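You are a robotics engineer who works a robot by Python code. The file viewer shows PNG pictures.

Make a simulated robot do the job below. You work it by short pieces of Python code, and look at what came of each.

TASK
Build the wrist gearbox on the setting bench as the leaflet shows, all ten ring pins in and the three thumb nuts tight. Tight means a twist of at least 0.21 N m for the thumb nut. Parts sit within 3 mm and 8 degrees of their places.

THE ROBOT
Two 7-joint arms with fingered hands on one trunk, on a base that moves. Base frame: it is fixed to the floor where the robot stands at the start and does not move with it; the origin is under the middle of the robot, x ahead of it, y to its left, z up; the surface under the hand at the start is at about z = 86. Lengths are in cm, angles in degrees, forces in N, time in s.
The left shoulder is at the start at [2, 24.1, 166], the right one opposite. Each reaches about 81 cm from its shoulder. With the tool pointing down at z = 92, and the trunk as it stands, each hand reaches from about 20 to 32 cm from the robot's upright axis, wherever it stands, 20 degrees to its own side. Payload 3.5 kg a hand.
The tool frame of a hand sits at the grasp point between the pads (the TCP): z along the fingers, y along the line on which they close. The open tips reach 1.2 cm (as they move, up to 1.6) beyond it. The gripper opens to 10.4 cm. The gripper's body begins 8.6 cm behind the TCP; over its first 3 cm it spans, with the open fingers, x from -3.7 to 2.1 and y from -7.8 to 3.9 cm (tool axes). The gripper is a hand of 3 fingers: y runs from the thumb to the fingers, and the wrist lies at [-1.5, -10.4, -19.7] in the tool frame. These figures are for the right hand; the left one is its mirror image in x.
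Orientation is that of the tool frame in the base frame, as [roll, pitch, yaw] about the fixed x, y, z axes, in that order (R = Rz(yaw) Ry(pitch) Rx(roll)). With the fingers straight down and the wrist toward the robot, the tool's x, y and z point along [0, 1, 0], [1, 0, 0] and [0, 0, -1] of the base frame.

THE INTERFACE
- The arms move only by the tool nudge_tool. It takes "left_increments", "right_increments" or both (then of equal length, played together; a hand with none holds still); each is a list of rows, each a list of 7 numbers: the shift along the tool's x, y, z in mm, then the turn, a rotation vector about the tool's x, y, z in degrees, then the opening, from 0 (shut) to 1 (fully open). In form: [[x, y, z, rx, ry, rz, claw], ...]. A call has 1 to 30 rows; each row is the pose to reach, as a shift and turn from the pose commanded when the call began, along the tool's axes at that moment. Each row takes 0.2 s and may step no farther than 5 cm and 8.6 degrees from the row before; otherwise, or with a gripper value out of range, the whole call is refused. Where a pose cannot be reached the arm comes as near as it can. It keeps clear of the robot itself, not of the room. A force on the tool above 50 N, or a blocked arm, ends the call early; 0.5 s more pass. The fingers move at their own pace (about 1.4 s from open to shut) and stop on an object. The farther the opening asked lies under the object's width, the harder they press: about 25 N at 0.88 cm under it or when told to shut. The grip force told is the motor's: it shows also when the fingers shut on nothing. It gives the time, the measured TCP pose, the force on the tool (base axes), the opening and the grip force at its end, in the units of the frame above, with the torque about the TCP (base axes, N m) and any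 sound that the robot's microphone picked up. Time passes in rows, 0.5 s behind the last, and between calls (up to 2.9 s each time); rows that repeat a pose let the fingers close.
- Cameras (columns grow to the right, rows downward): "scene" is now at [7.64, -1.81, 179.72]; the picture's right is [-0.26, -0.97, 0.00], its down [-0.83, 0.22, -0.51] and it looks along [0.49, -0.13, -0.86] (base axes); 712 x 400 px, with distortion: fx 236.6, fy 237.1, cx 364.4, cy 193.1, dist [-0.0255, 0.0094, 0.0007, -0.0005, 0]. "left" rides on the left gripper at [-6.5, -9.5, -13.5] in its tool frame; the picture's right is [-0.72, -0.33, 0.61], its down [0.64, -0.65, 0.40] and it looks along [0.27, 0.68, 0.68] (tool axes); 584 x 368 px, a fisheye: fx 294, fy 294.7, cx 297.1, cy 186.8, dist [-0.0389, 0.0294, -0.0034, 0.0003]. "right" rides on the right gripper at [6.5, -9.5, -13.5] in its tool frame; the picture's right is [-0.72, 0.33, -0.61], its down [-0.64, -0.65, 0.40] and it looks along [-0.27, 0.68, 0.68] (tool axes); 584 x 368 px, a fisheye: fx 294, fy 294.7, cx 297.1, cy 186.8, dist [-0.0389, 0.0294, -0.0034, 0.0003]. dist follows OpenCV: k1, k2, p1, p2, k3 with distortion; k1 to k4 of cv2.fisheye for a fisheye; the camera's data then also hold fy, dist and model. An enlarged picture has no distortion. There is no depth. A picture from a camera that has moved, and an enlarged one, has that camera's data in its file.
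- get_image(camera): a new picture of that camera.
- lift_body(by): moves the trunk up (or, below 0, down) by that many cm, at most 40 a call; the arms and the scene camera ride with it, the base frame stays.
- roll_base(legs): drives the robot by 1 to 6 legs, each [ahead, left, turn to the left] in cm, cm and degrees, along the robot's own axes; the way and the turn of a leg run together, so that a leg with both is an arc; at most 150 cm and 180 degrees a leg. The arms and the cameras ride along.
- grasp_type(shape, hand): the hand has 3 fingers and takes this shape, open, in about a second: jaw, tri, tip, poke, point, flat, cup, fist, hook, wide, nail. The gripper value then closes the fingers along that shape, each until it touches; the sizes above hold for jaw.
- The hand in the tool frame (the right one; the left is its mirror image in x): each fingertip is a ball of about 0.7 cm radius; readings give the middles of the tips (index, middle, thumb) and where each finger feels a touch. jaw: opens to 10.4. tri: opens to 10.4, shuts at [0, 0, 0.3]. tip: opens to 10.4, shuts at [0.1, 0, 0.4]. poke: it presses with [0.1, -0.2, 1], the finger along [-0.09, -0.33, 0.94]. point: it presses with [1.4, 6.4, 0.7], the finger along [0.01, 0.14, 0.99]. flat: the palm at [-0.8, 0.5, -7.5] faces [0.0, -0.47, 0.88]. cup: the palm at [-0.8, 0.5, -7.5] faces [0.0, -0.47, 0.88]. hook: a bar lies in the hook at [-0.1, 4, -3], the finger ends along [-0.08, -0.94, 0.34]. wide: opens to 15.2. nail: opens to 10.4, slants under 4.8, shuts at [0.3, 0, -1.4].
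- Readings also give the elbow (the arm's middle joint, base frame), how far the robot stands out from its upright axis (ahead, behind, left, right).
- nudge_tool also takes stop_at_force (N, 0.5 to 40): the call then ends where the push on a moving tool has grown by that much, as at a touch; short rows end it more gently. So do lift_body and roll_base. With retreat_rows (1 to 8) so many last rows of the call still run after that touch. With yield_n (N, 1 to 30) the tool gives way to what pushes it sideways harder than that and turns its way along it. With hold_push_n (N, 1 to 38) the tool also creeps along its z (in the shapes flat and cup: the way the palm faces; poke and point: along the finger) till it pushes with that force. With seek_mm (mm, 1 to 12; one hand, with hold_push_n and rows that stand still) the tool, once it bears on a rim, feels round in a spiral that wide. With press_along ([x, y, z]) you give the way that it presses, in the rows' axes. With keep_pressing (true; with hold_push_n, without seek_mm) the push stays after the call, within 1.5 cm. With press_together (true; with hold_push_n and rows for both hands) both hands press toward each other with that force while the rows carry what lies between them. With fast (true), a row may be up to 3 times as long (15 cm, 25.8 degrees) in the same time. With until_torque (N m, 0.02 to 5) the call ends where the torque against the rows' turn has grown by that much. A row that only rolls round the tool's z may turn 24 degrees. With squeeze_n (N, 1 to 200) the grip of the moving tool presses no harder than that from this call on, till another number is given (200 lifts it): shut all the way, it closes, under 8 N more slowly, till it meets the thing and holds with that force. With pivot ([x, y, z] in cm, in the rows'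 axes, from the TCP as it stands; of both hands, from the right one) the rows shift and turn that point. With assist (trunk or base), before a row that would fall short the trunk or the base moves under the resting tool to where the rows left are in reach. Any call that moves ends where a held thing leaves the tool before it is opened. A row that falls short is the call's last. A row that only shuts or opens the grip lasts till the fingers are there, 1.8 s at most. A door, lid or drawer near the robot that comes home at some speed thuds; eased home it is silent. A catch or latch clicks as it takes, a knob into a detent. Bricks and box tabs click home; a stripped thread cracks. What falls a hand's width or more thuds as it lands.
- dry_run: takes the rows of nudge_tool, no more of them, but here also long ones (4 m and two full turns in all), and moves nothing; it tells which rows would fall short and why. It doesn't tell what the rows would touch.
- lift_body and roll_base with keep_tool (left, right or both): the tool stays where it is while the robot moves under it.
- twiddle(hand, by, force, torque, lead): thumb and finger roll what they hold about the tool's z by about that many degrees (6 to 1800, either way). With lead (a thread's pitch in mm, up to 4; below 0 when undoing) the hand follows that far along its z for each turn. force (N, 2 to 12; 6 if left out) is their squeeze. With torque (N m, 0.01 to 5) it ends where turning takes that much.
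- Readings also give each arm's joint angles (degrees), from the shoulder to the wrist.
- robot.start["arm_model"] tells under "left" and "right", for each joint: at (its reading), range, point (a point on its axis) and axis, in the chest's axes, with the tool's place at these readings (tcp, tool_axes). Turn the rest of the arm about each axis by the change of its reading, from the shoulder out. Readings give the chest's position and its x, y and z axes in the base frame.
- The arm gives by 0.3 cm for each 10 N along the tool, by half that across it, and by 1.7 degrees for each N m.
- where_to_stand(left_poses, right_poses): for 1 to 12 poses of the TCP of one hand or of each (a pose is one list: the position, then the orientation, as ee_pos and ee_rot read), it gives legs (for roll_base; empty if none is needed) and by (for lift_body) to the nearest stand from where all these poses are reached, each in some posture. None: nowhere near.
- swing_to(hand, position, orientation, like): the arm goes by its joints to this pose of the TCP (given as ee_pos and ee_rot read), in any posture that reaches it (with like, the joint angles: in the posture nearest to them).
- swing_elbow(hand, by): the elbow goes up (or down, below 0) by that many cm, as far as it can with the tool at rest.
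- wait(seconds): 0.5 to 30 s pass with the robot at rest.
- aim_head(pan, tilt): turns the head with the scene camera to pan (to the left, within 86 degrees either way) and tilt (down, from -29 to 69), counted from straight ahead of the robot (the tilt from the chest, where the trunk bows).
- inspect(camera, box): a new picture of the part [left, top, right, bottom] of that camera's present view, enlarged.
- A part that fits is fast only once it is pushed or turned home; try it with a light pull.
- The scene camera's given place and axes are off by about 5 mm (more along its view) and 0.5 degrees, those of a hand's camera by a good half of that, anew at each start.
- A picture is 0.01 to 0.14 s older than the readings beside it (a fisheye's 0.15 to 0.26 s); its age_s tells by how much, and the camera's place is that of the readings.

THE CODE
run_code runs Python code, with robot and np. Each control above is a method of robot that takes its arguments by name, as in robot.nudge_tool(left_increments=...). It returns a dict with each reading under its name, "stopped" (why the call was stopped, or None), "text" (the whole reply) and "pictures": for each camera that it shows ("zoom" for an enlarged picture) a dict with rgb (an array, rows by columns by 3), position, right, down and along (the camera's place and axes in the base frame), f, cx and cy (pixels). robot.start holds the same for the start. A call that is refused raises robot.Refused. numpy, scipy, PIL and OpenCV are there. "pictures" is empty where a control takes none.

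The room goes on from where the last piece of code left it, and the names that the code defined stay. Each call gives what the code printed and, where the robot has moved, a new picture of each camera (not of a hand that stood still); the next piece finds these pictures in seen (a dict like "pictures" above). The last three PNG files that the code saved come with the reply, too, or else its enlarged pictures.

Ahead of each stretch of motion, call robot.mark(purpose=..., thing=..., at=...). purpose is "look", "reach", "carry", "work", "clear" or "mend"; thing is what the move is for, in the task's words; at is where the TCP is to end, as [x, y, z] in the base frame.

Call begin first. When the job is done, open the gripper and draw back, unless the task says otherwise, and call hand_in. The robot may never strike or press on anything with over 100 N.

Request:
begin()

```text
The code runs in /workdir/runs/start0.
time: 0.0
left_ee_pos: [46.24, -0.76, 127.63]
left_ee_rot: [180.0, 0.0, 90.1]
left_ft_force: [0.2, -0.4, -0.5]
left_torque: [0.0, 0.0, 0.01]
left_width: 10.34
left_finger_force: 0.0
left_shape: jaw
left_fingertips: [[-0.58, 5.77, 0.31], [1.14, 5.92, 0.42], [-0.04, -5.84, 0.16]]
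left_joint angles: [43.6, 8.3, -67.7, 90.0, 9.4, -84.9, 66.8]
left_elbow: [23.33, 25.8, 145.07]
right_ee_pos: [29.35, -41.87, 118.29]
right_ee_rot: [-180.0, 0.0, 90.0]
right_ft_force: [-0.2, -0.1, -0.1]
right_torque: [-0.01, 0.02, -0.03]
right_width: 10.35
right_finger_force: 0.1
right_shape: jaw
right_fingertips: [[0.63, 5.8, 0.28], [-1.02, 5.86, 0.32], [0.02, -5.96, 0.31]]
right_joint angles: [-34.2, 43.3, 9.1, 110.2, 34.8, -40.3, 11.5]
right_elbow: [-7.81, -45.13, 146.68]
trunk travel left (down, up): [-75.4, 0.0]
robot x, y, heading: [-0.01, -0.23, -0.0]
stands out: [53.8, 24.0, 32.3, 51.9]
chest position: [-0.07, -0.05, 165.96]
chest axes: [[1.0, 0.0, 0.0009], [0.0, 1.0, 0.0], [-0.0009, 0.0, 1.0]]
head pan, tilt: [-15.1, 59.3]
at 0 s; pictures: scene, right, left
```

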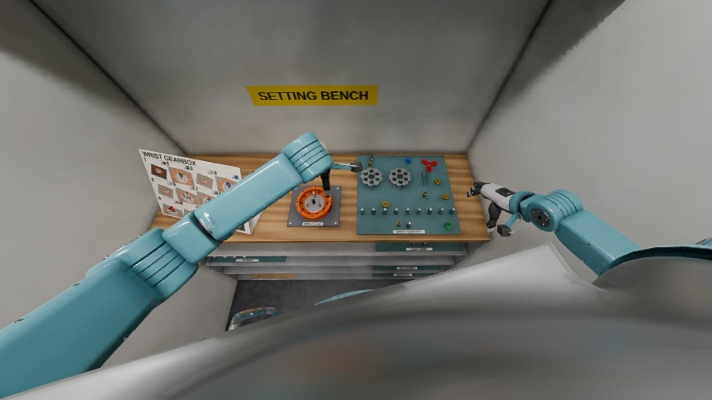

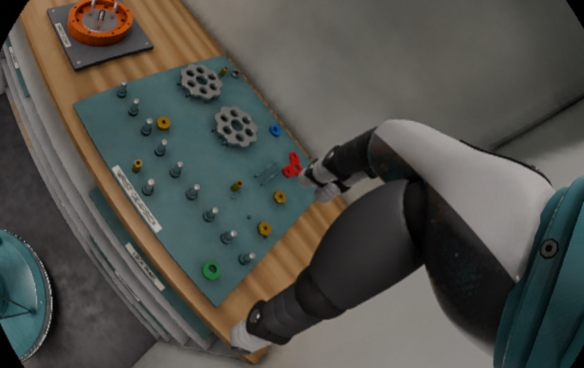

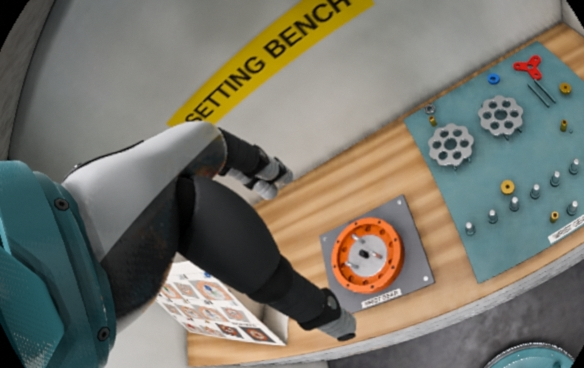

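```python
import numpy as np, cv2
from PIL import Image
print(robot.start.keys())
for k,v in robot.start['pictures'].items():
    print(k, {a:b for a,b in v.items() if a!='rgb'})
r=robot.inspect(camera='scene', box=[130,140,270,245])
Image.fromarray(r['pictures']['zoom']['rgb']).save('a.png')
print(r['text'])
r=robot.inspect(camera='scene', box=[345,145,475,245])
Image.fromarray(r['pictures']['zoom']['rgb']).save('b.png')
r=robot.inspect(camera='scene', box=[275,170,355,235])
Image.fromarray(r['pictures']['zoom']['rgb']).save('c.png')
print(robot.start['arm_model'])
```

```text
dict_keys(['stopped', 'text', 'time', 'left_ee_pos', 'left_ee_rot', 'left_ft_force', 'left_torque', 'left_width', 'left_finger_force', 'left_shape', 'left_fingertips', 'left_joint angles', 'left_elbow', 'right_ee_pos', 'right_ee_rot', 'right_ft_force', 'right_torque', 'right_width', 'right_finger_force', 'right_shape', 'right_fingertips', 'right_joint angles', 'right_elbow', 'trunk travel left (down, up)', 'robot x, y, heading', 'stands out', 'chest position', 'chest axes', 'head pan, tilt', 'pictures', 'arm_model'])
scene {'position': array([  7.64,  -1.81, 179.72]), 'right': array([-0.2607, -0.9654,  0.    ]), 'down': array([-0.8304,  0.2242, -0.5101]), 'along': array([ 0.4924, -0.133 , -0.8601]), 'f': 236.6, 'cx': 364.4, 'cy': 193.1, 'fy': 237.1, 'dist': array([-0.0255,  0.0094,  0.0007, -0.0005,  0.    ]), 'model': 'radial', 'age_s': 0.022}
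right {'position': array([ 19.63, -35.52, 131.86]), 'right': array([ 0.3263, -0.7187,  0.614 ]), 'down': array([-0.6528, -0.6412, -0.4034]), 'along': array([ 0.6837, -0.2692, -0.6784]), 'f': 294.0, 'cx': 297.1, 'cy': 186.8, 'fy': 294.7, 'dist': array([-0.0389,  0.0294, -0.0034,  0.0003]), 'model': 'fisheye', 'age_s': 0.235}
left {'position': array([ 36.66,  -7.24, 141.2 ]), 'right': array([-0.3268, -0.7186, -0.6138]), 'down': array([-0.6528,  0.6414, -0.4032]), 'along': array([ 0.6834,  0.2688, -0.6787]), 'f': 294.0, 'cx': 297.1, 'cy': 186.8, 'fy': 294.7, 'dist': array([-0.0389,  0.0294, -0.0034,  0.0003]), 'model': 'fisheye', 'age_s': 0.219}
3.73 times; it has an f, cx and cy of its own
{'left': {'at': [43.6, 8.33, -67.71, 90.03, 9.36, -84.93, 66.81], 'range': [[-66.0, 170.0], [-23.0, 147.0], [-147.0, 147.0], [2.0, 144.0], [-164.0, 164.0], [-115.0, 115.0], [-172.0, 172.0]], 'point': [[2.0, 17.35, 0.0], [2.0, 24.05, 0.0], [8.17, 25.36, -6.48], [23.63, 25.79, -21.14], [28.86, 18.05, -21.73], [35.8, 0.71, -18.6], [39.11, 0.71, -23.0]], 'axis': [[0.0, -1.0, 0.0], [0.7242, 0.0, 0.6896], [-0.6823, -0.1448, 0.7166], [-0.6322, -0.3754, -0.6778], [-0.3667, 0.9156, -0.165], [-0.7347, -0.3938, -0.5523], [-0.6009, -0.0001, 0.7993]], 'slides': [False, False, False, False, False, False, False], 'tcp': [46.22, -0.8, -38.34], 'tool_axes': [[0.0, 1.0, 0.0001], [1.0, 0.0, -0.0012], [-0.0012, 0.0001, -1.0]]}, 'right': {'at': [-34.21, 43.31, 9.11, 110.2, 34.76, -40.27, 11.49], 'range': [[-66.0, 170.0], [-23.0, 147.0], [-147.0, 147.0], [2.0, 144.0], [-164.0, 164.0], [-115.0, 115.0], [-172.0, 172.0]], 'point': [[2.0, -17.35, 0.0], [2.0, -24.05, 0.0], [-1.7, -30.26, -5.44], [-7.82, -45.07, -19.48], [0.54, -45.89, -23.61], [18.81, -43.45, -27.94], [22.12, -43.45, -32.34]], 'axis': [[0.0, -1.0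, 0.0], [-0.8269, 0.0, 0.5623], [-0.4091, -0.686, -0.6017], [0.2499, -0.7185, 0.6491], [0.9649, 0.1287, -0.229], [0.1591, -0.98, 0.1197], [0.6011, 0.0, -0.7992]], 'slides': [False, False, False, False, False, False, False], 'tcp': [29.24, -41.94, -47.68], 'tool_axes': [[0.0, 1.0, 0.0], [1.0, 0.0, -0.0009], [-0.0009, 0.0, -1.0]]}}
at 0 s; pictures: a.png, b.png, c.png
```

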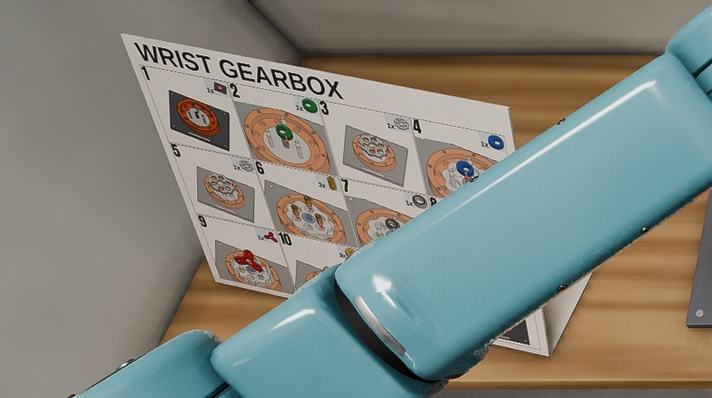

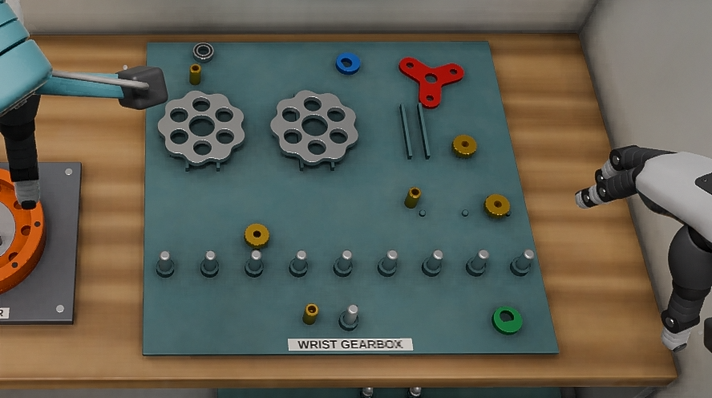

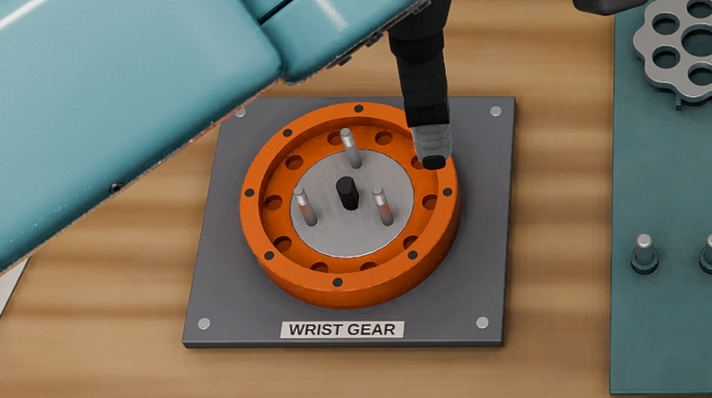

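```python
def zoom(cam, box, name=None):
    r=robot.inspect(camera=cam, box=[int(x) for x in box])
    p=r['pictures']['zoom']
    if name: Image.fromarray(p['rgb']).save(name)
    return p
p=zoom('scene',[138,145,205,190],'a.png'); print({a:b for a,b in p.items() if a!='rgb'})
p=zoom('scene',[175,155,245,205],'b.png')
p=zoom('left',[140,255,300,355],'c.png'); print({a:b for a,b in p.items() if a!='rgb'})
```

```text
{'position': array([  7.64,  -1.81, 179.72]), 'right': array([-0.2607, -0.9654,  0.    ]), 'down': array([-0.8304,  0.2242, -0.5101]), 'along': array([ 0.4924, -0.133 , -0.8601]), 'f': 2058.9, 'cx': 2055.4, 'cy': 425.8, 'age_s': 0.022}
{'position': array([ 36.66,  -7.24, 141.2 ]), 'right': array([-0.3268, -0.7186, -0.6138]), 'down': array([-0.6528,  0.6414, -0.4032]), 'along': array([ 0.6834,  0.2688, -0.6787]), 'f': 828.9, 'cx': 574.6, 'cy': -113.0, 'age_s': 0.219}
at 0 s; pictures: a.png, b.png, c.png
```

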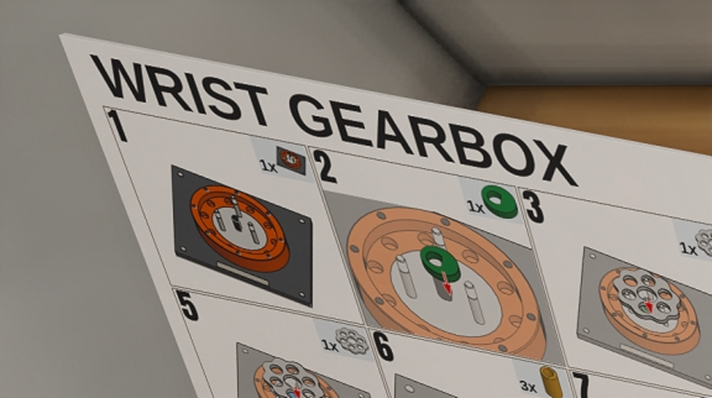

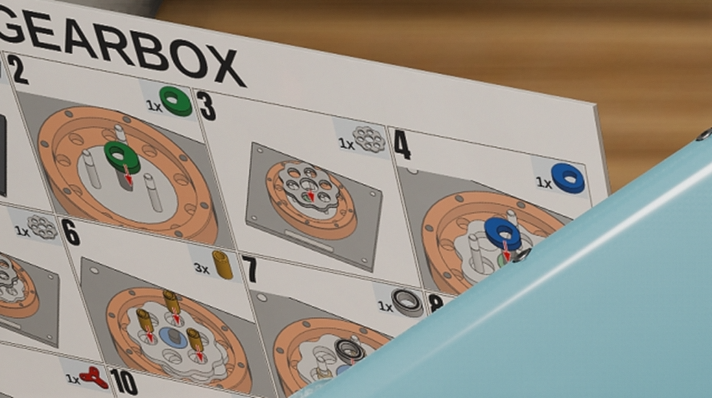

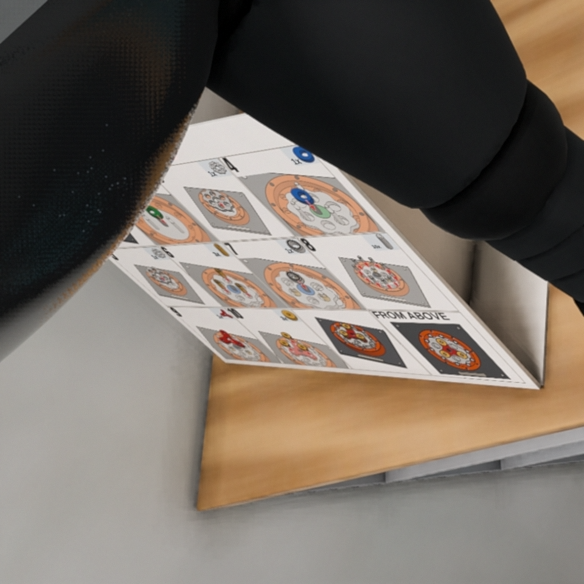

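```python
p=zoom('left',[225,310,290,350],'a.png')
p=zoom('left',[195,280,260,320],'b.png')
p=zoom('left',[175,305,240,345],'c.png')
```

```text
at 0 s; pictures: a.png, b.png, c.png
```

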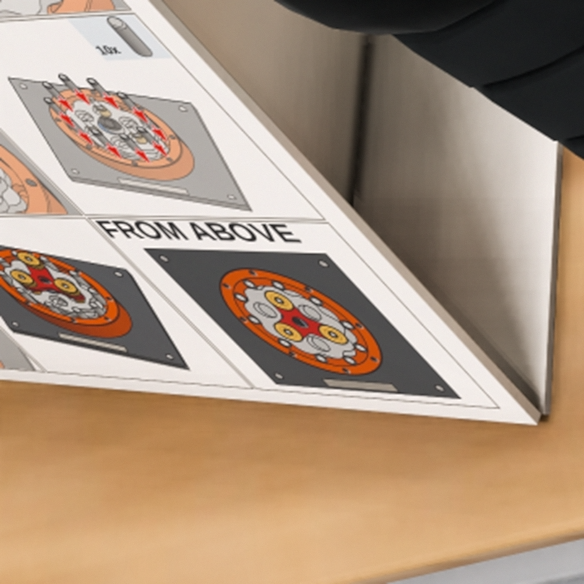

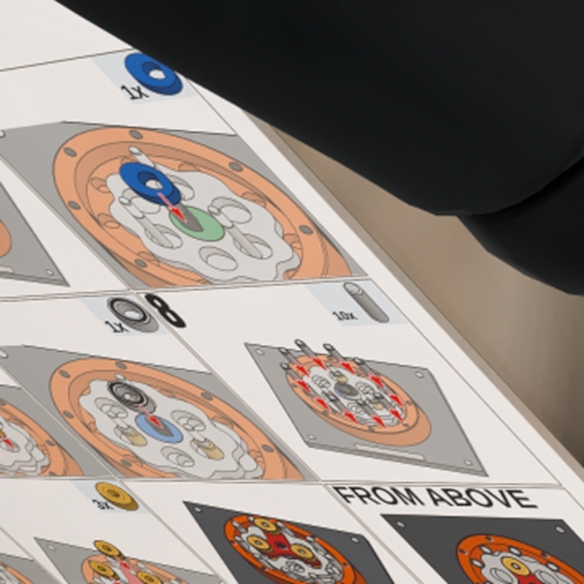

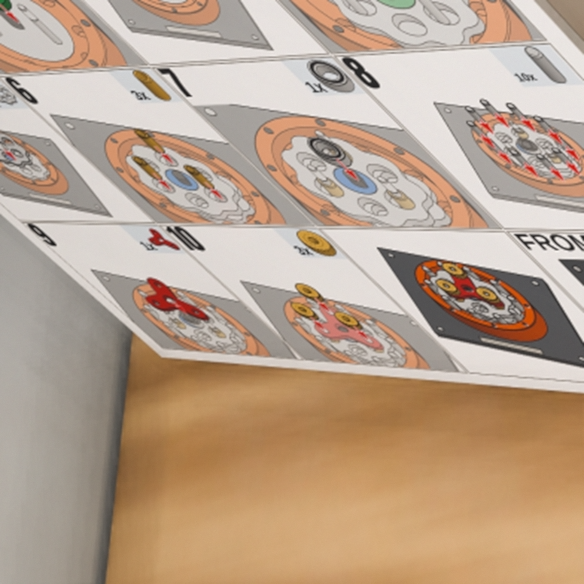

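```python
p=zoom('scene',[292,182,338,222],'a.png'); print({a:b for a,b in p.items() if a!='rgb'})
p=zoom('left',[325,210,410,300],'b.png'); print({a:b for a,b in p.items() if a!='rgb'})
p=zoom('right',[60,0,140,55],'c.png'); print({a:b for a,b in p.items() if a!='rgb'})
```

```text
{'position': array([  7.64,  -1.81, 179.72]), 'right': array([-0.2607, -0.9654,  0.    ]), 'down': array([-0.8304,  0.2242, -0.5101]), 'along': array([ 0.4924, -0.133 , -0.8601]), 'f': 2353.0, 'cx': 848.1, 'cy': 110.1, 'age_s': 0.022}
{'position': array([ 36.66,  -7.24, 141.2 ]), 'right': array([-0.3268, -0.7186, -0.6138]), 'down': array([-0.6528,  0.6414, -0.4032]), 'along': array([ 0.6834,  0.2688, -0.6787]), 'f': 1656.7, 'cx': -144.9, 'cy': -131.2, 'age_s': 0.219}
{'position': array([ 19.63, -35.52, 131.86]), 'right': array([ 0.3263, -0.7187,  0.614 ]), 'down': array([-0.6528, -0.6412, -0.4034]), 'along': array([ 0.6837, -0.2692, -0.6784]), 'f': 859.4, 'cx': 1145.2, 'cy': 976.8, 'age_s': 0.235}
at 0 s; pictures: a.png, b.png, c.png
```

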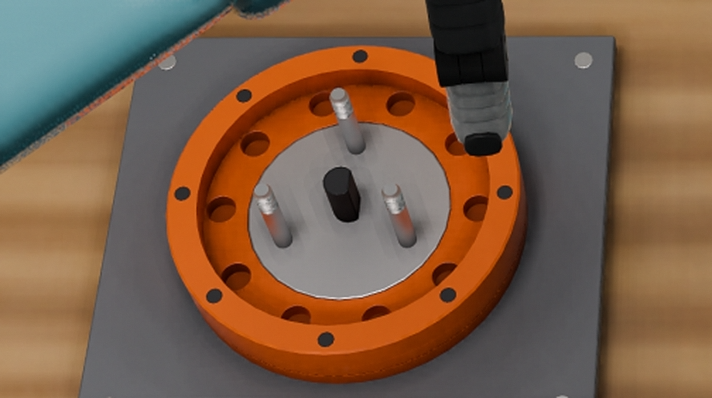

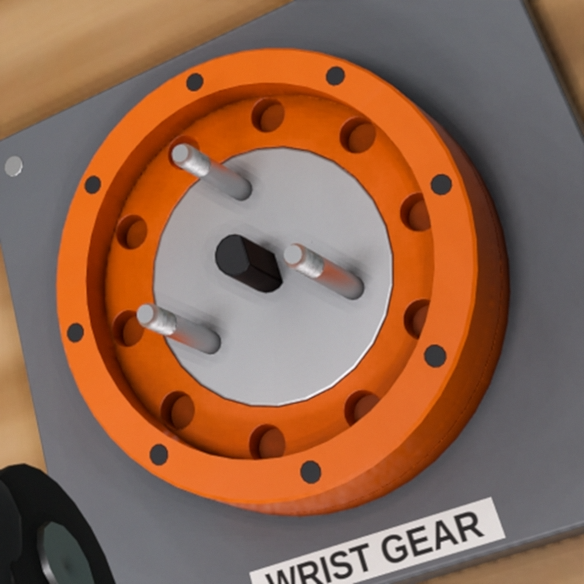

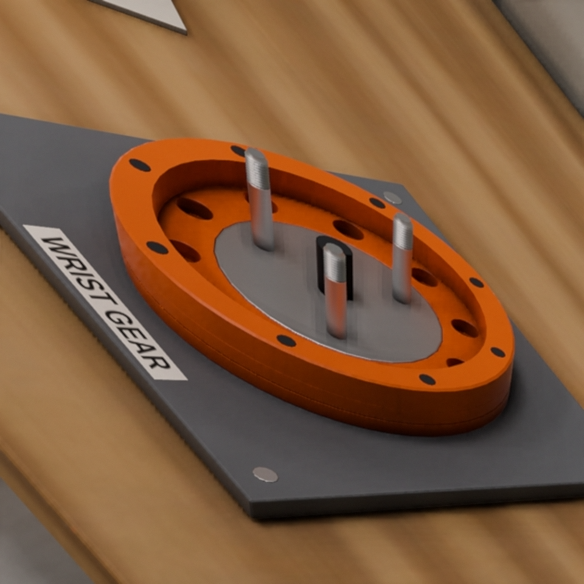

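```python
p=zoom('scene',[355,152,415,192],'a.png'); print({a:b for a,b in p.items() if a!='rgb'})
p=zoom('scene',[398,152,458,192],'b.png')
p=zoom('scene',[405,195,465,235],'c.png')
```

```text
{'position': array([  7.64,  -1.81, 179.72]), 'right': array([-0.2607, -0.9654,  0.    ]), 'down': array([-0.8304,  0.2242, -0.5101]), 'along': array([ 0.4924, -0.133 , -0.8601]), 'f': 2353.0, 'cx': 150.2, 'cy': 408.6, 'age_s': 0.022}
at 0 s; pictures: a.png, b.png, c.png
```

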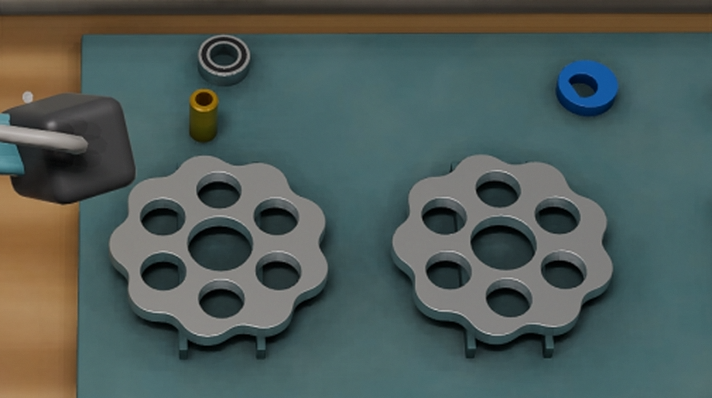

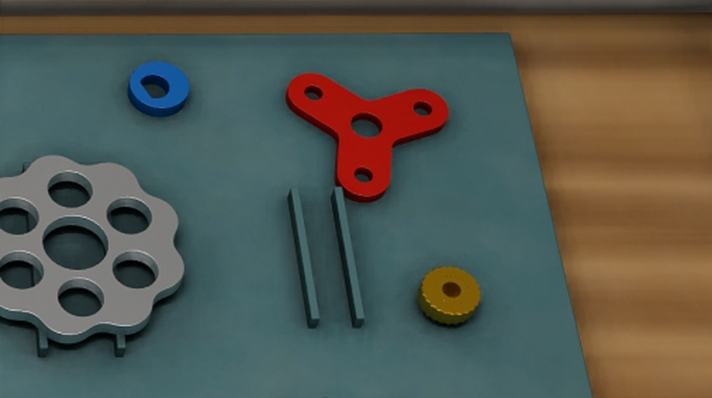

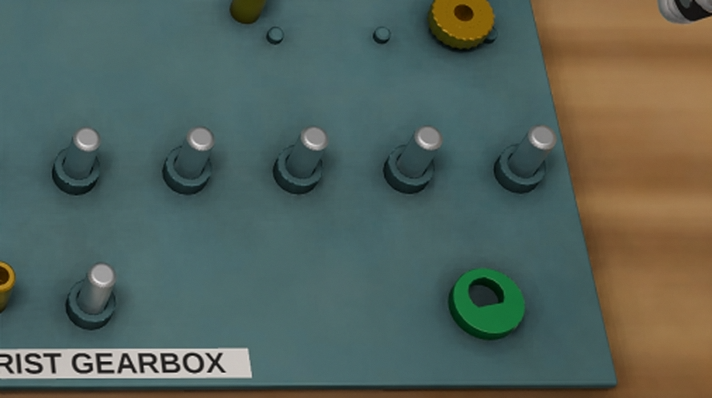

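```python
from scipy.spatial.transform import Rotation as Rot
from scipy.optimize import least_squares
def ray(p,u,v):
    x=(u-p['cx'])/p['f']; y=(v-p['cy'])/p.get('fy',p['f'])
    if 'dist' in p and p.get('model'):
        K=np.eye(3); pt=np.array([[[x,y]]],float)
        if p['model']=='fisheye': q=cv2.fisheye.undistortPoints(pt,K,np.array(p['dist'],float))
        else: q=cv2.undistortPoints(pt,K,np.array(p['dist'],float))
        x,y=q[0,0]
    d=np.array(p['along'])+x*np.array(p['right'])+y*np.array(p['down'])
    return d/np.linalg.norm(d)
def proj(p,X):
    X=np.atleast_2d(np.array(X,float))-p['position']
    a=X@np.array(p['right']); b=X@np.array(p['down']); c=X@np.array(p['along'])
    x=a/c;y=b/c
    if p.get('model')=='fisheye':
        r=np.hypot(a,b); th=np.arctan2(r,c); k=p['dist']
        td=th*(1+k[0]*th**2+k[1]*th**4+k[2]*th**6+k[3]*th**8)
        x=a/np.maximum(r,1e-9)*td; y=b/np.maximum(r,1e-9)*td
    elif p.get('model')=='radial':
        k=p['dist']; r2=x*x+y*y; f=1+k[0]*r2+k[1]*r2**2+k[4]*r2**3
        x,y=x*f+2*k[2]*x*y+k[3]*(r2+2*x*x), y*f+k[2]*(r2+2*y*y)+2*k[3]*x*y
    return np.stack([p['cx']+p['f']*x, p['cy']+p.get('fy',p['f'])*y],-1)
def onz(p,u,v,z):
    d=ray(p,u,v); o=np.array(p['position']); return o+d*(z-o[2])/d[2]
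def tri(obs):
    A=np.zeros((3,3));b=np.zeros(3)
    for p,u,v in obs:
        d=ray(p,u,v);M=np.eye(3)-np.outer(d,d);A+=M;b+=M@p['position']
    X=np.linalg.solve(A,b)
    res=[np.linalg.norm(np.cross(X-p['position'],ray(p,u,v))) for p,u,v in obs]
    return X,np.round(res,2)
hs=zoom('scene',[292,182,338,222]); hl=zoom('left',[325,210,410,300]); hr=zoom('right',[60,0,140,55])
np.set_printoptions(precision=3,suppress=True,linewidth=160)
# stud tops : far, left, right
for a,b,c in [((339,95),(181,154),(402,219)),((262,190),(147,314),(254,155)),((391,190),(294,254),(334,250))]:
    print(tri([(hs,*a),(hl,*b),(hr,*c)]), tri([(hl,*b),(hr,*c)]))
# stud bases
for a,b,c in [((355,145),(239,188),(402,298)),((282,239),(208,341),(263,245)),((406,238),(351,287),(336,333))]:
    print(tri([(hs,*a),(hl,*b),(hr,*c)]), tri([(hl,*b),(hr,*c)]))
# rim dots
S=[(360,56),(505,192),(448,295),(326,339),(214,296),(182,193),(244,95)]
L=[(194,82),(441,184),(435,355),(311,471),(158,454),(75,332),(92,184)]
for a in S: print(onz(hs,*a,90))
for a in L: print(onz(hl,*a,90))
```

```text
(array([63.924,  5.804, 93.372]), array([0.38, 0.55, 0.21])) (array([64.396,  6.089, 93.086]), array([0.34, 0.34]))
(array([60.176,  9.624, 93.247]), array([0.34, 0.55, 0.28])) (array([60.524,  9.856, 93.052]), array([0.39, 0.39]))
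(array([58.855,  4.416, 93.264]), array([0.43, 0.56, 0.2 ])) (array([59.249,  4.639, 93.07 ]), array([0.35, 0.35]))
(array([64.138,  5.902, 88.807]), array([0.41, 0.55, 0.19])) (array([64.586,  6.151, 88.545]), array([0.33, 0.33]))
(array([60.327,  9.732, 88.679]), array([0.39, 0.58, 0.26])) (array([60.705,  9.977, 88.459]), array([0.39, 0.39]))
(array([58.975,  4.512, 88.682]), array([0.4 , 0.56, 0.23])) (array([59.341,  4.725, 88.477]), array([0.36, 0.36]))
[67.452  4.758 90.   ]
[58.896 -0.218 90.   ]
[54.631  3.051 90.   ]
[53.94  8.35 90.  ]
[57.168 12.626 90.   ]
[62.504 13.332 90.   ]
[66.767 10.066 90.   ]
[68.507  4.98  90.   ]
[60.016 -0.043 90.   ]
[55.757  3.158 90.   ]
[55.003  8.426 90.   ]
[58.222 12.727 90.   ]
[63.495 13.45  90.   ]
[67.778 10.253 90.   ]
at 0 s; pictures: 017_zoom.png, 018_zoom.png, 019_zoom.png
```

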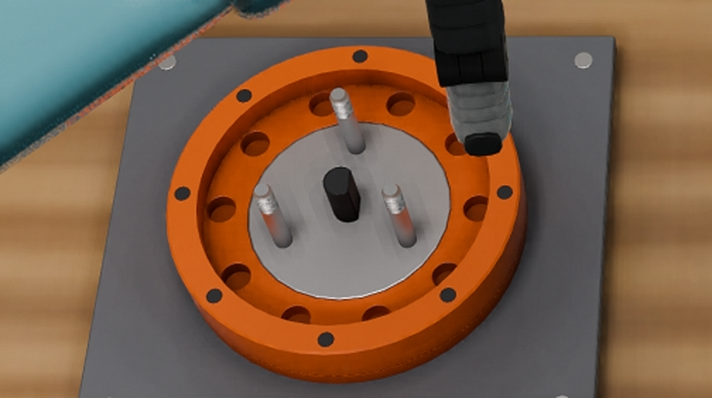

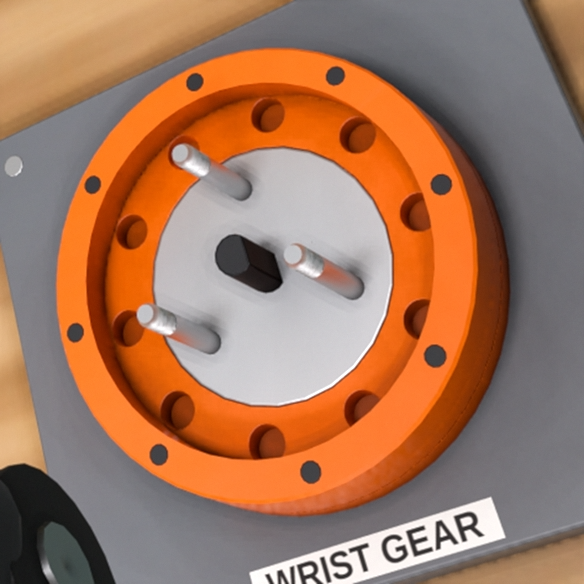

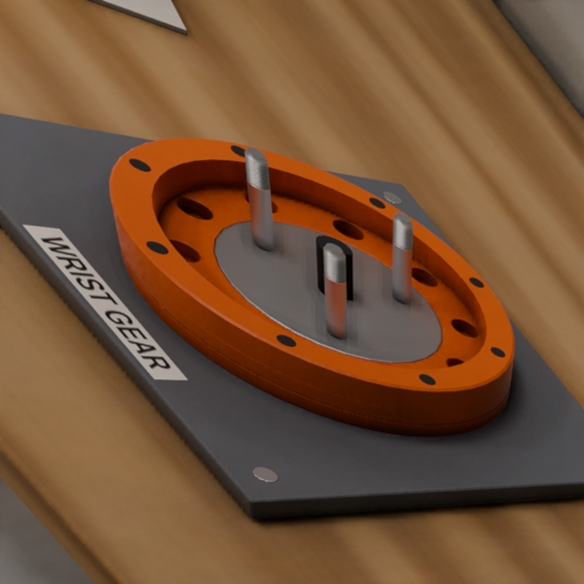

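```python
from PIL import ImageDraw
def topview(p,z,xc,yc,half,n=800,grid=1.0,name=None,halfy=None):
    # up = +x, left = +y
    hy=halfy or half
    s=n/(2*max(half,hy)); H=int(2*half*s); W=int(2*hy*s)
    xs=xc+half-(np.arange(H)+.5)/s; ys=yc+hy-(np.arange(W)+.5)/s
    X,Y=np.meshgrid(xs,ys,indexing='ij')
    uv=proj(p,np.stack([X.ravel(),Y.ravel(),np.full(X.size,z)],1)).astype(np.float32)
    im=cv2.remap(p['rgb'],uv[:,0].reshape(H,W),uv[:,1].reshape(H,W),cv2.INTER_CUBIC)
    I=Image.fromarray(im)
    if grid:
        d=ImageDraw.Draw(I)
        for x in np.arange(np.ceil((xc-half)/grid)*grid,xc+half,grid):
            v=(xc+half-x)*s-.5; d.line([(0,v),(8,v)],fill=(255,255,0)); d.text((10,v-5),f'{x:.4g}',fill=(255,255,0))
            for y in np.arange(np.ceil((yc-hy)/grid)*grid,yc+hy,grid):
                u=(yc+hy-y)*s-.5; d.line([(u-2,v),(u+2,v)],fill=(255,255,0)); d.line([(u,v-2),(u,v+2)],fill=(255,255,0))
        for y in np.arange(np.ceil((yc-hy)/grid)*grid,yc+hy,grid):
            u=(yc+hy-y)*s-.5; d.text((u-8,2),f'{y:.4g}',fill=(255,255,0))
    if name: I.save(name)
    return I
p=zoom('scene',[130,130,500,290]); topview(p,86,60,-5,35,n=1300,grid=5,name='a.png',halfy=65)
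ms=zoom('scene',[350,150,465,240]); topview(ms,86.3,58,-29,24,n=1000,grid=2,name='b.png')
mr=zoom('right',[70,50,330,310],'c.png')
```

```text
at 0 s; pictures: a.png, b.png, c.png
```

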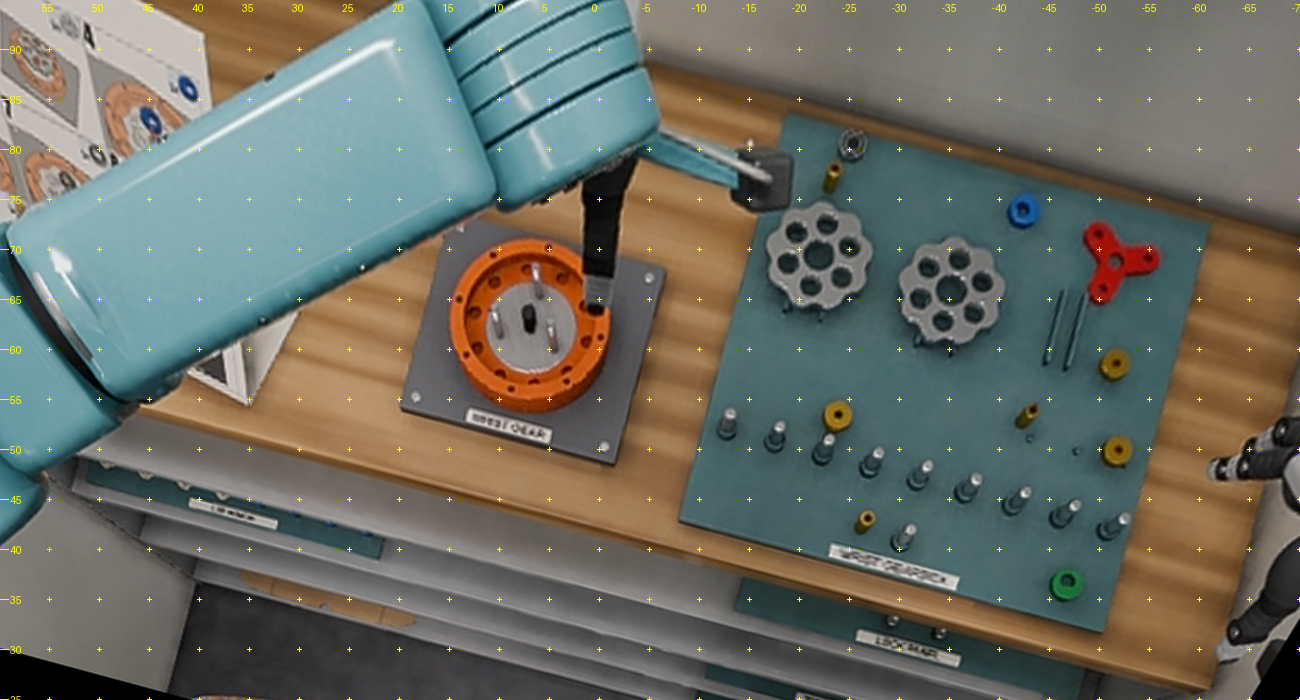

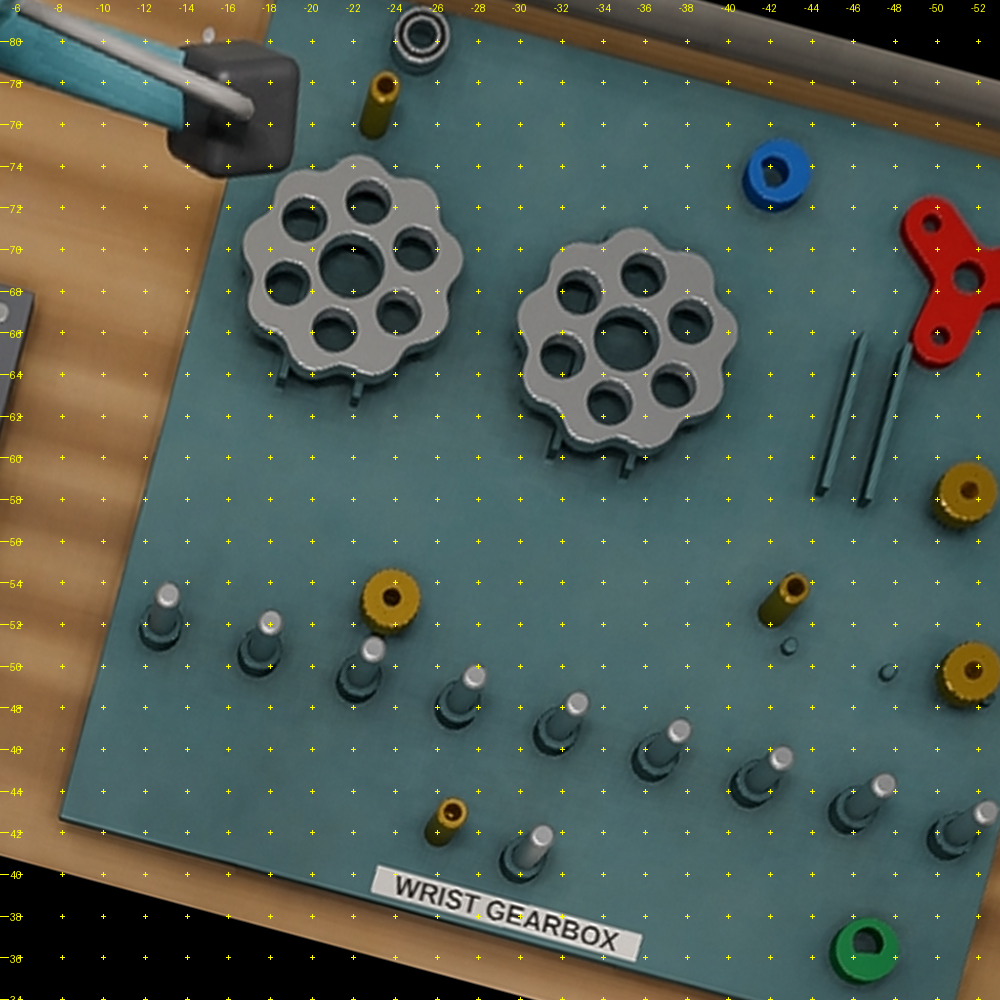

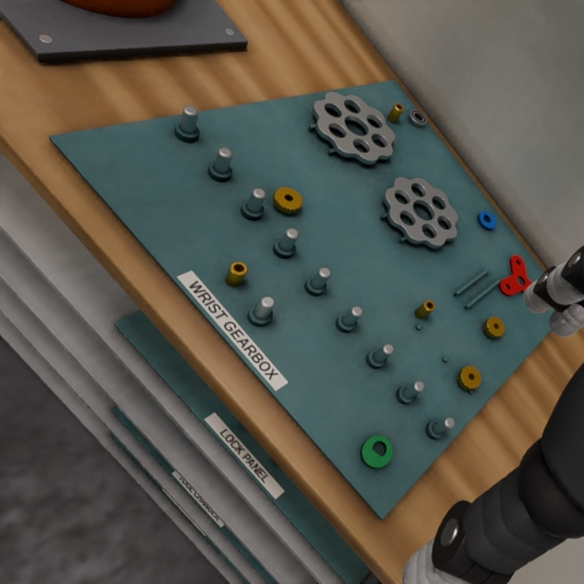

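```python
sl=zoom('left',[352,238,384,270]); 
sr=zoom('right',[90,5,120,35]); 
ss=zoom('scene',[304,192,324,210]); 
print(tri([(hs,337,181),(hl,231,252),(hr,334,243)]))
def side(ims,name):
    h=max(i.size[1] for i in ims); W=sum(i.size[0] for i in ims)
    O=Image.new('RGB',(W,h)); x=0
    for i in ims: O.paste(i,(x,0)); x+=i.size[0]
    O.save(name)
def gam(p,g=0.5):
    q=dict(p); q['rgb']=(255*(p['rgb']/255.)**g).astype(np.uint8); return q
side([topview(gam(sl),91.5,61.3,6.7,2.5,n=600),topview(gam(ss),91.5,61.0,6.5,2.5,n=600)],'a.png')
g1=zoom('scene',[438,217,460,235]); b1=zoom('scene',[397,152,419,170])
g2=zoom('right',[197,256,227,286]); b2=zoom('right',[262,116,292,146])
side([topview(g1,87,36.3,-46.3,2.5,n=500),topview(g2,87,36.3,-46.3,2.5,n=500)],'b.png')
side([topview(b1,87,73.3,-42,2.5,n=500),topview(b2,87,73.3,-42,2.5,n=500)],'c.png')
```

```text
(array([61.022,  6.66 , 91.456]), array([0.48, 0.59, 0.18]))
at 0 s; pictures: a.png, b.png, c.png
```

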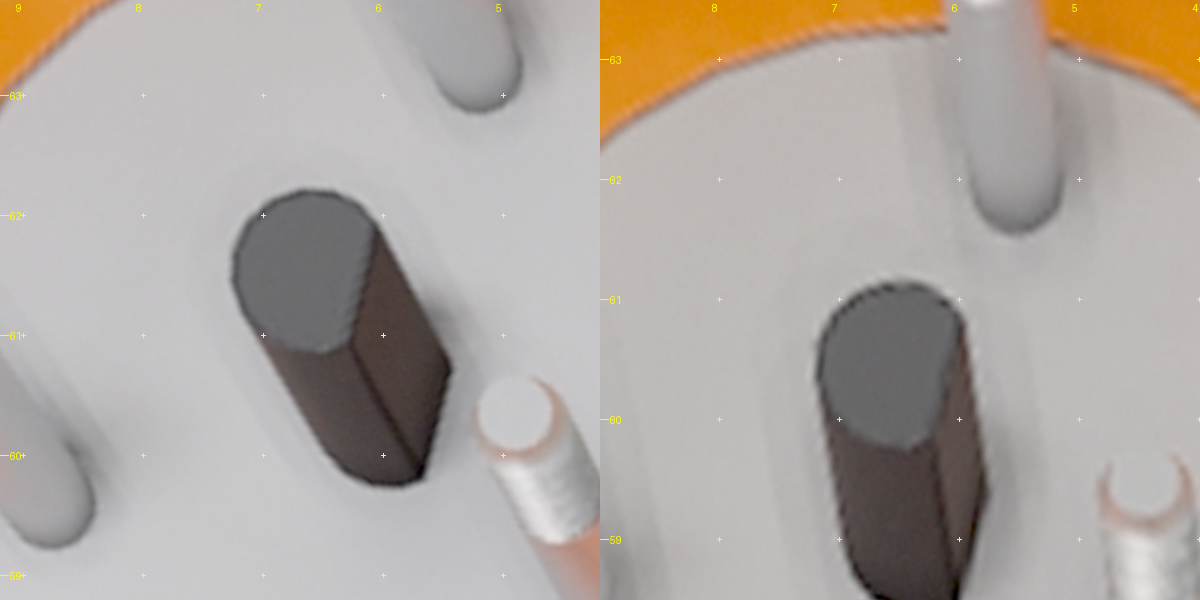

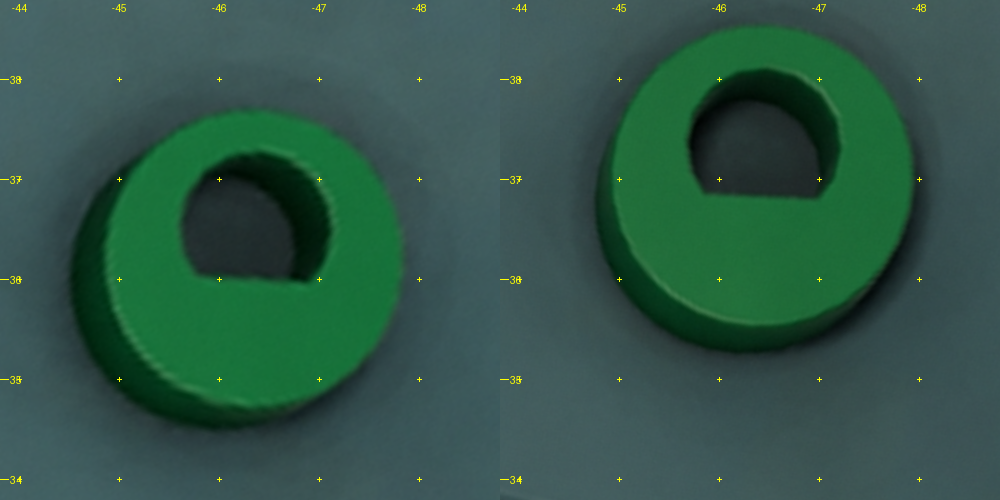

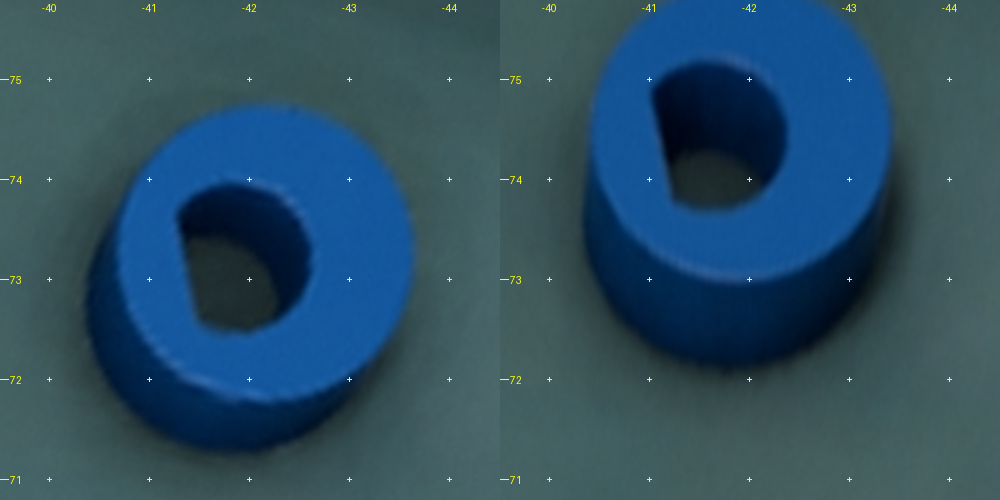

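```python
B=-14.6
def P(x,y,z,yawb): return [x,y,z,180,0,((90+B+yawb+180)%360)-180]
poses=[P(36.5,-46.3,87,-48),P(61.2,6.7,89.3,30),P(61.2,6.7,90,90),P(73.5,-42,87,-65),P(79.5,-25.2,87,0),P(68.5,-21.7,88,0),P(68.3,-51.2,87,-20),P(41.5,-50.5,88,0),P(52,-12.7,88,0),P(61.2,6.7,98,90),P(41.5,-26,88,0)]
r=robot.where_to_stand(right_poses=poses); print(r)
for p in poses:
    print(p, robot.where_to_stand(right_poses=[p])['text'])
```

```text
{'stopped': None, 'text': 'legs: [[15.0, 0.0, 0.0], [0.0, 0.0, 30.0]]\nby: -30.0', 'legs': [[15.0, 0.0, 0.0], [0.0, 0.0, 30.0]], 'by': -30.0, 'pictures': {}}
[36.5, -46.3, 87, 180, 0, 27.400000000000006] legs: []
by: -30.0
[61.2, 6.7, 89.3, 180, 0, 105.39999999999998] legs: [[7.5, 0.0, 0.0]]
by: -50.0
[61.2, 6.7, 90, 180, 0, 165.39999999999998] legs: [[7.5, 7.5, 0.0]]
by: -50.0
[73.5, -42, 87, 180, 0, 10.400000000000006] legs: [[15.0, 0.0, 0.0]]
by: -60.0
[79.5, -25.2, 87, 180, 0, 75.4] legs: [[15.0, 0.0, 0.0]]
by: -50.0
[68.5, -21.7, 88, 180, 0, 75.4] legs: []
by: -60.0
[68.3, -51.2, 87, 180, 0, 55.400000000000006] legs: [[7.5, -7.5, 0.0]]
by: -50.0
[41.5, -50.5, 88, 180, 0, 75.4] legs: []
by: -30.0
[52, -12.7, 88, 180, 0, 75.4] legs: []
by: -40.0
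[61.2, 6.7, 98, 180, 0, 165.39999999999998] legs: [[15.0, 0.0, 0.0]]
by: -40.0
[41.5, -26, 88, 180, 0, 75.4] legs: []
by: -30.0
at 0 s; pictures: scene
```

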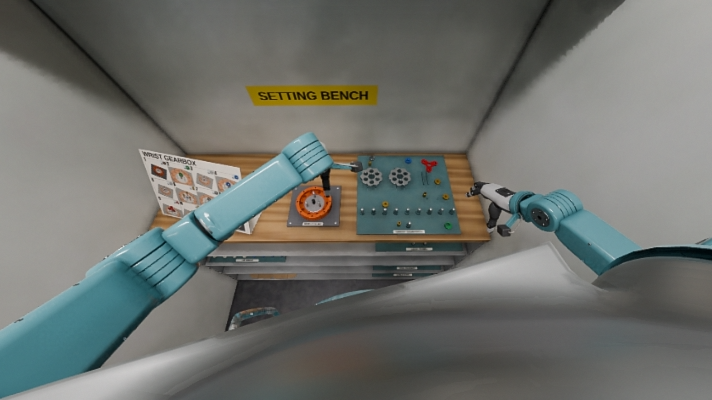

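```python
AM=robot.start['arm_model']
def fk(side_,q,full=False):
    m=AM[side_]; R=np.eye(3); t=np.zeros(3); pts=[]; axs=[]
    for i in range(7):
        a=np.array(m['axis'][i]); a=a/np.linalg.norm(a); c=np.array(m['point'][i])
        pts.append(R@c+t); axs.append(R@a)
        th=np.radians(q[i]-m['at'][i]); K=np.array([[0,-a[2],a[1]],[a[2],0,-a[0]],[-a[1],a[0],0]])
        Ri=np.eye(3)+np.sin(th)*K+(1-np.cos(th))*K@K
        t=R@(c-Ri@c)+t; R=R@Ri
    p=R@np.array(m['tcp'])+t; Rt=R@np.array(m['tool_axes']).T
    return (p,Rt,np.array(pts),np.array(axs)) if full else (p,Rt)
for s in ['left','right']:
    p,Rt,pts,axs=fk(s,AM[s]['at'],True); print(np.linalg.norm(pts[3]-pts[1]),np.linalg.norm(pts[5]-pts[3]),Rt.T@(pts[5]-p))
q=[0,0,0,2,0,0,0]; print(fk('right',q,True))
p=zoom('right',[0,200,140,368],'a.png')
p=zoom('scene',[190,230,500,345],'b.png')
S0=robot.start['pictures']['scene']; R0=robot.start['pictures']['right']; L0=robot.start['pictures']['left']
for uv in [(316,304),(345,293),(380,288)]: print(onz(S0,*uv,20),onz(S0,*uv,10))
for uv in [(10,232),(48,280),(45,330),(20,365)]: print(onz(R0,*uv,20),onz(R0,*uv,10))
for uv in [(485,367),(530,345),(580,355)]: print(onz(L0,*uv,20),onz(L0,*uv,10))
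```

```text
30.294951724668582 27.992265003032532 [  1.512 -10.444 -19.727]
30.294276687189612 27.98844225747478 [ -1.51  -10.448 -19.731]
(array([  0.201, -22.539, -80.237]), array([[-0.   ,  0.819, -0.574],
       [ 1.   ,  0.   , -0.   ],
       [ 0.   , -0.574, -0.819]]), array([[  2.   , -17.35 ,   0.   ],
       [  2.   , -24.05 ,   0.   ],
       [  1.998, -24.056,  -9.047],
       [  4.866, -24.054, -30.158],
       [  2.298, -24.051, -39.16 ],
       [  2.963, -24.049, -58.082],
       [  3.155, -24.049, -63.585]]), array([[ 0.   , -1.   ,  0.   ],
       [-1.   ,  0.   ,  0.   ],
       [-0.   , -0.   , -1.   ],
       [-0.   , -1.   , -0.   ],
       [ 0.035,  0.   , -0.999],
       [ 0.   , -1.   ,  0.   ],
       [ 0.035,  0.   , -0.999]]))
[30.25  22.988 20.   ] [31.665 24.541 10.   ]
[31.803  4.3   20.   ] [33.316  4.683 10.   ]
[ 28.892 -17.848  20.   ] [ 30.223 -18.852  10.   ]
[21.08   8.878 20.   ] [21.21  12.847 10.   ]
[ 18.712 -13.543  20.   ] [ 18.63  -11.578  10.   ]
[  3.86  -22.558  20.   ] [  2.45  -21.399  10.   ]
[-12.554 -21.603  20.   ] [-15.431 -20.359  10.   ]
[23.07   6.067 20.   ] [21.949  7.165 10.   ]
[ 19.677 -12.366  20.   ] [ 18.276 -12.789  10.   ]
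[  3.362 -25.998  20.   ] [  0.615 -27.546  10.   ]
at 0 s; pictures: a.png, b.png
```

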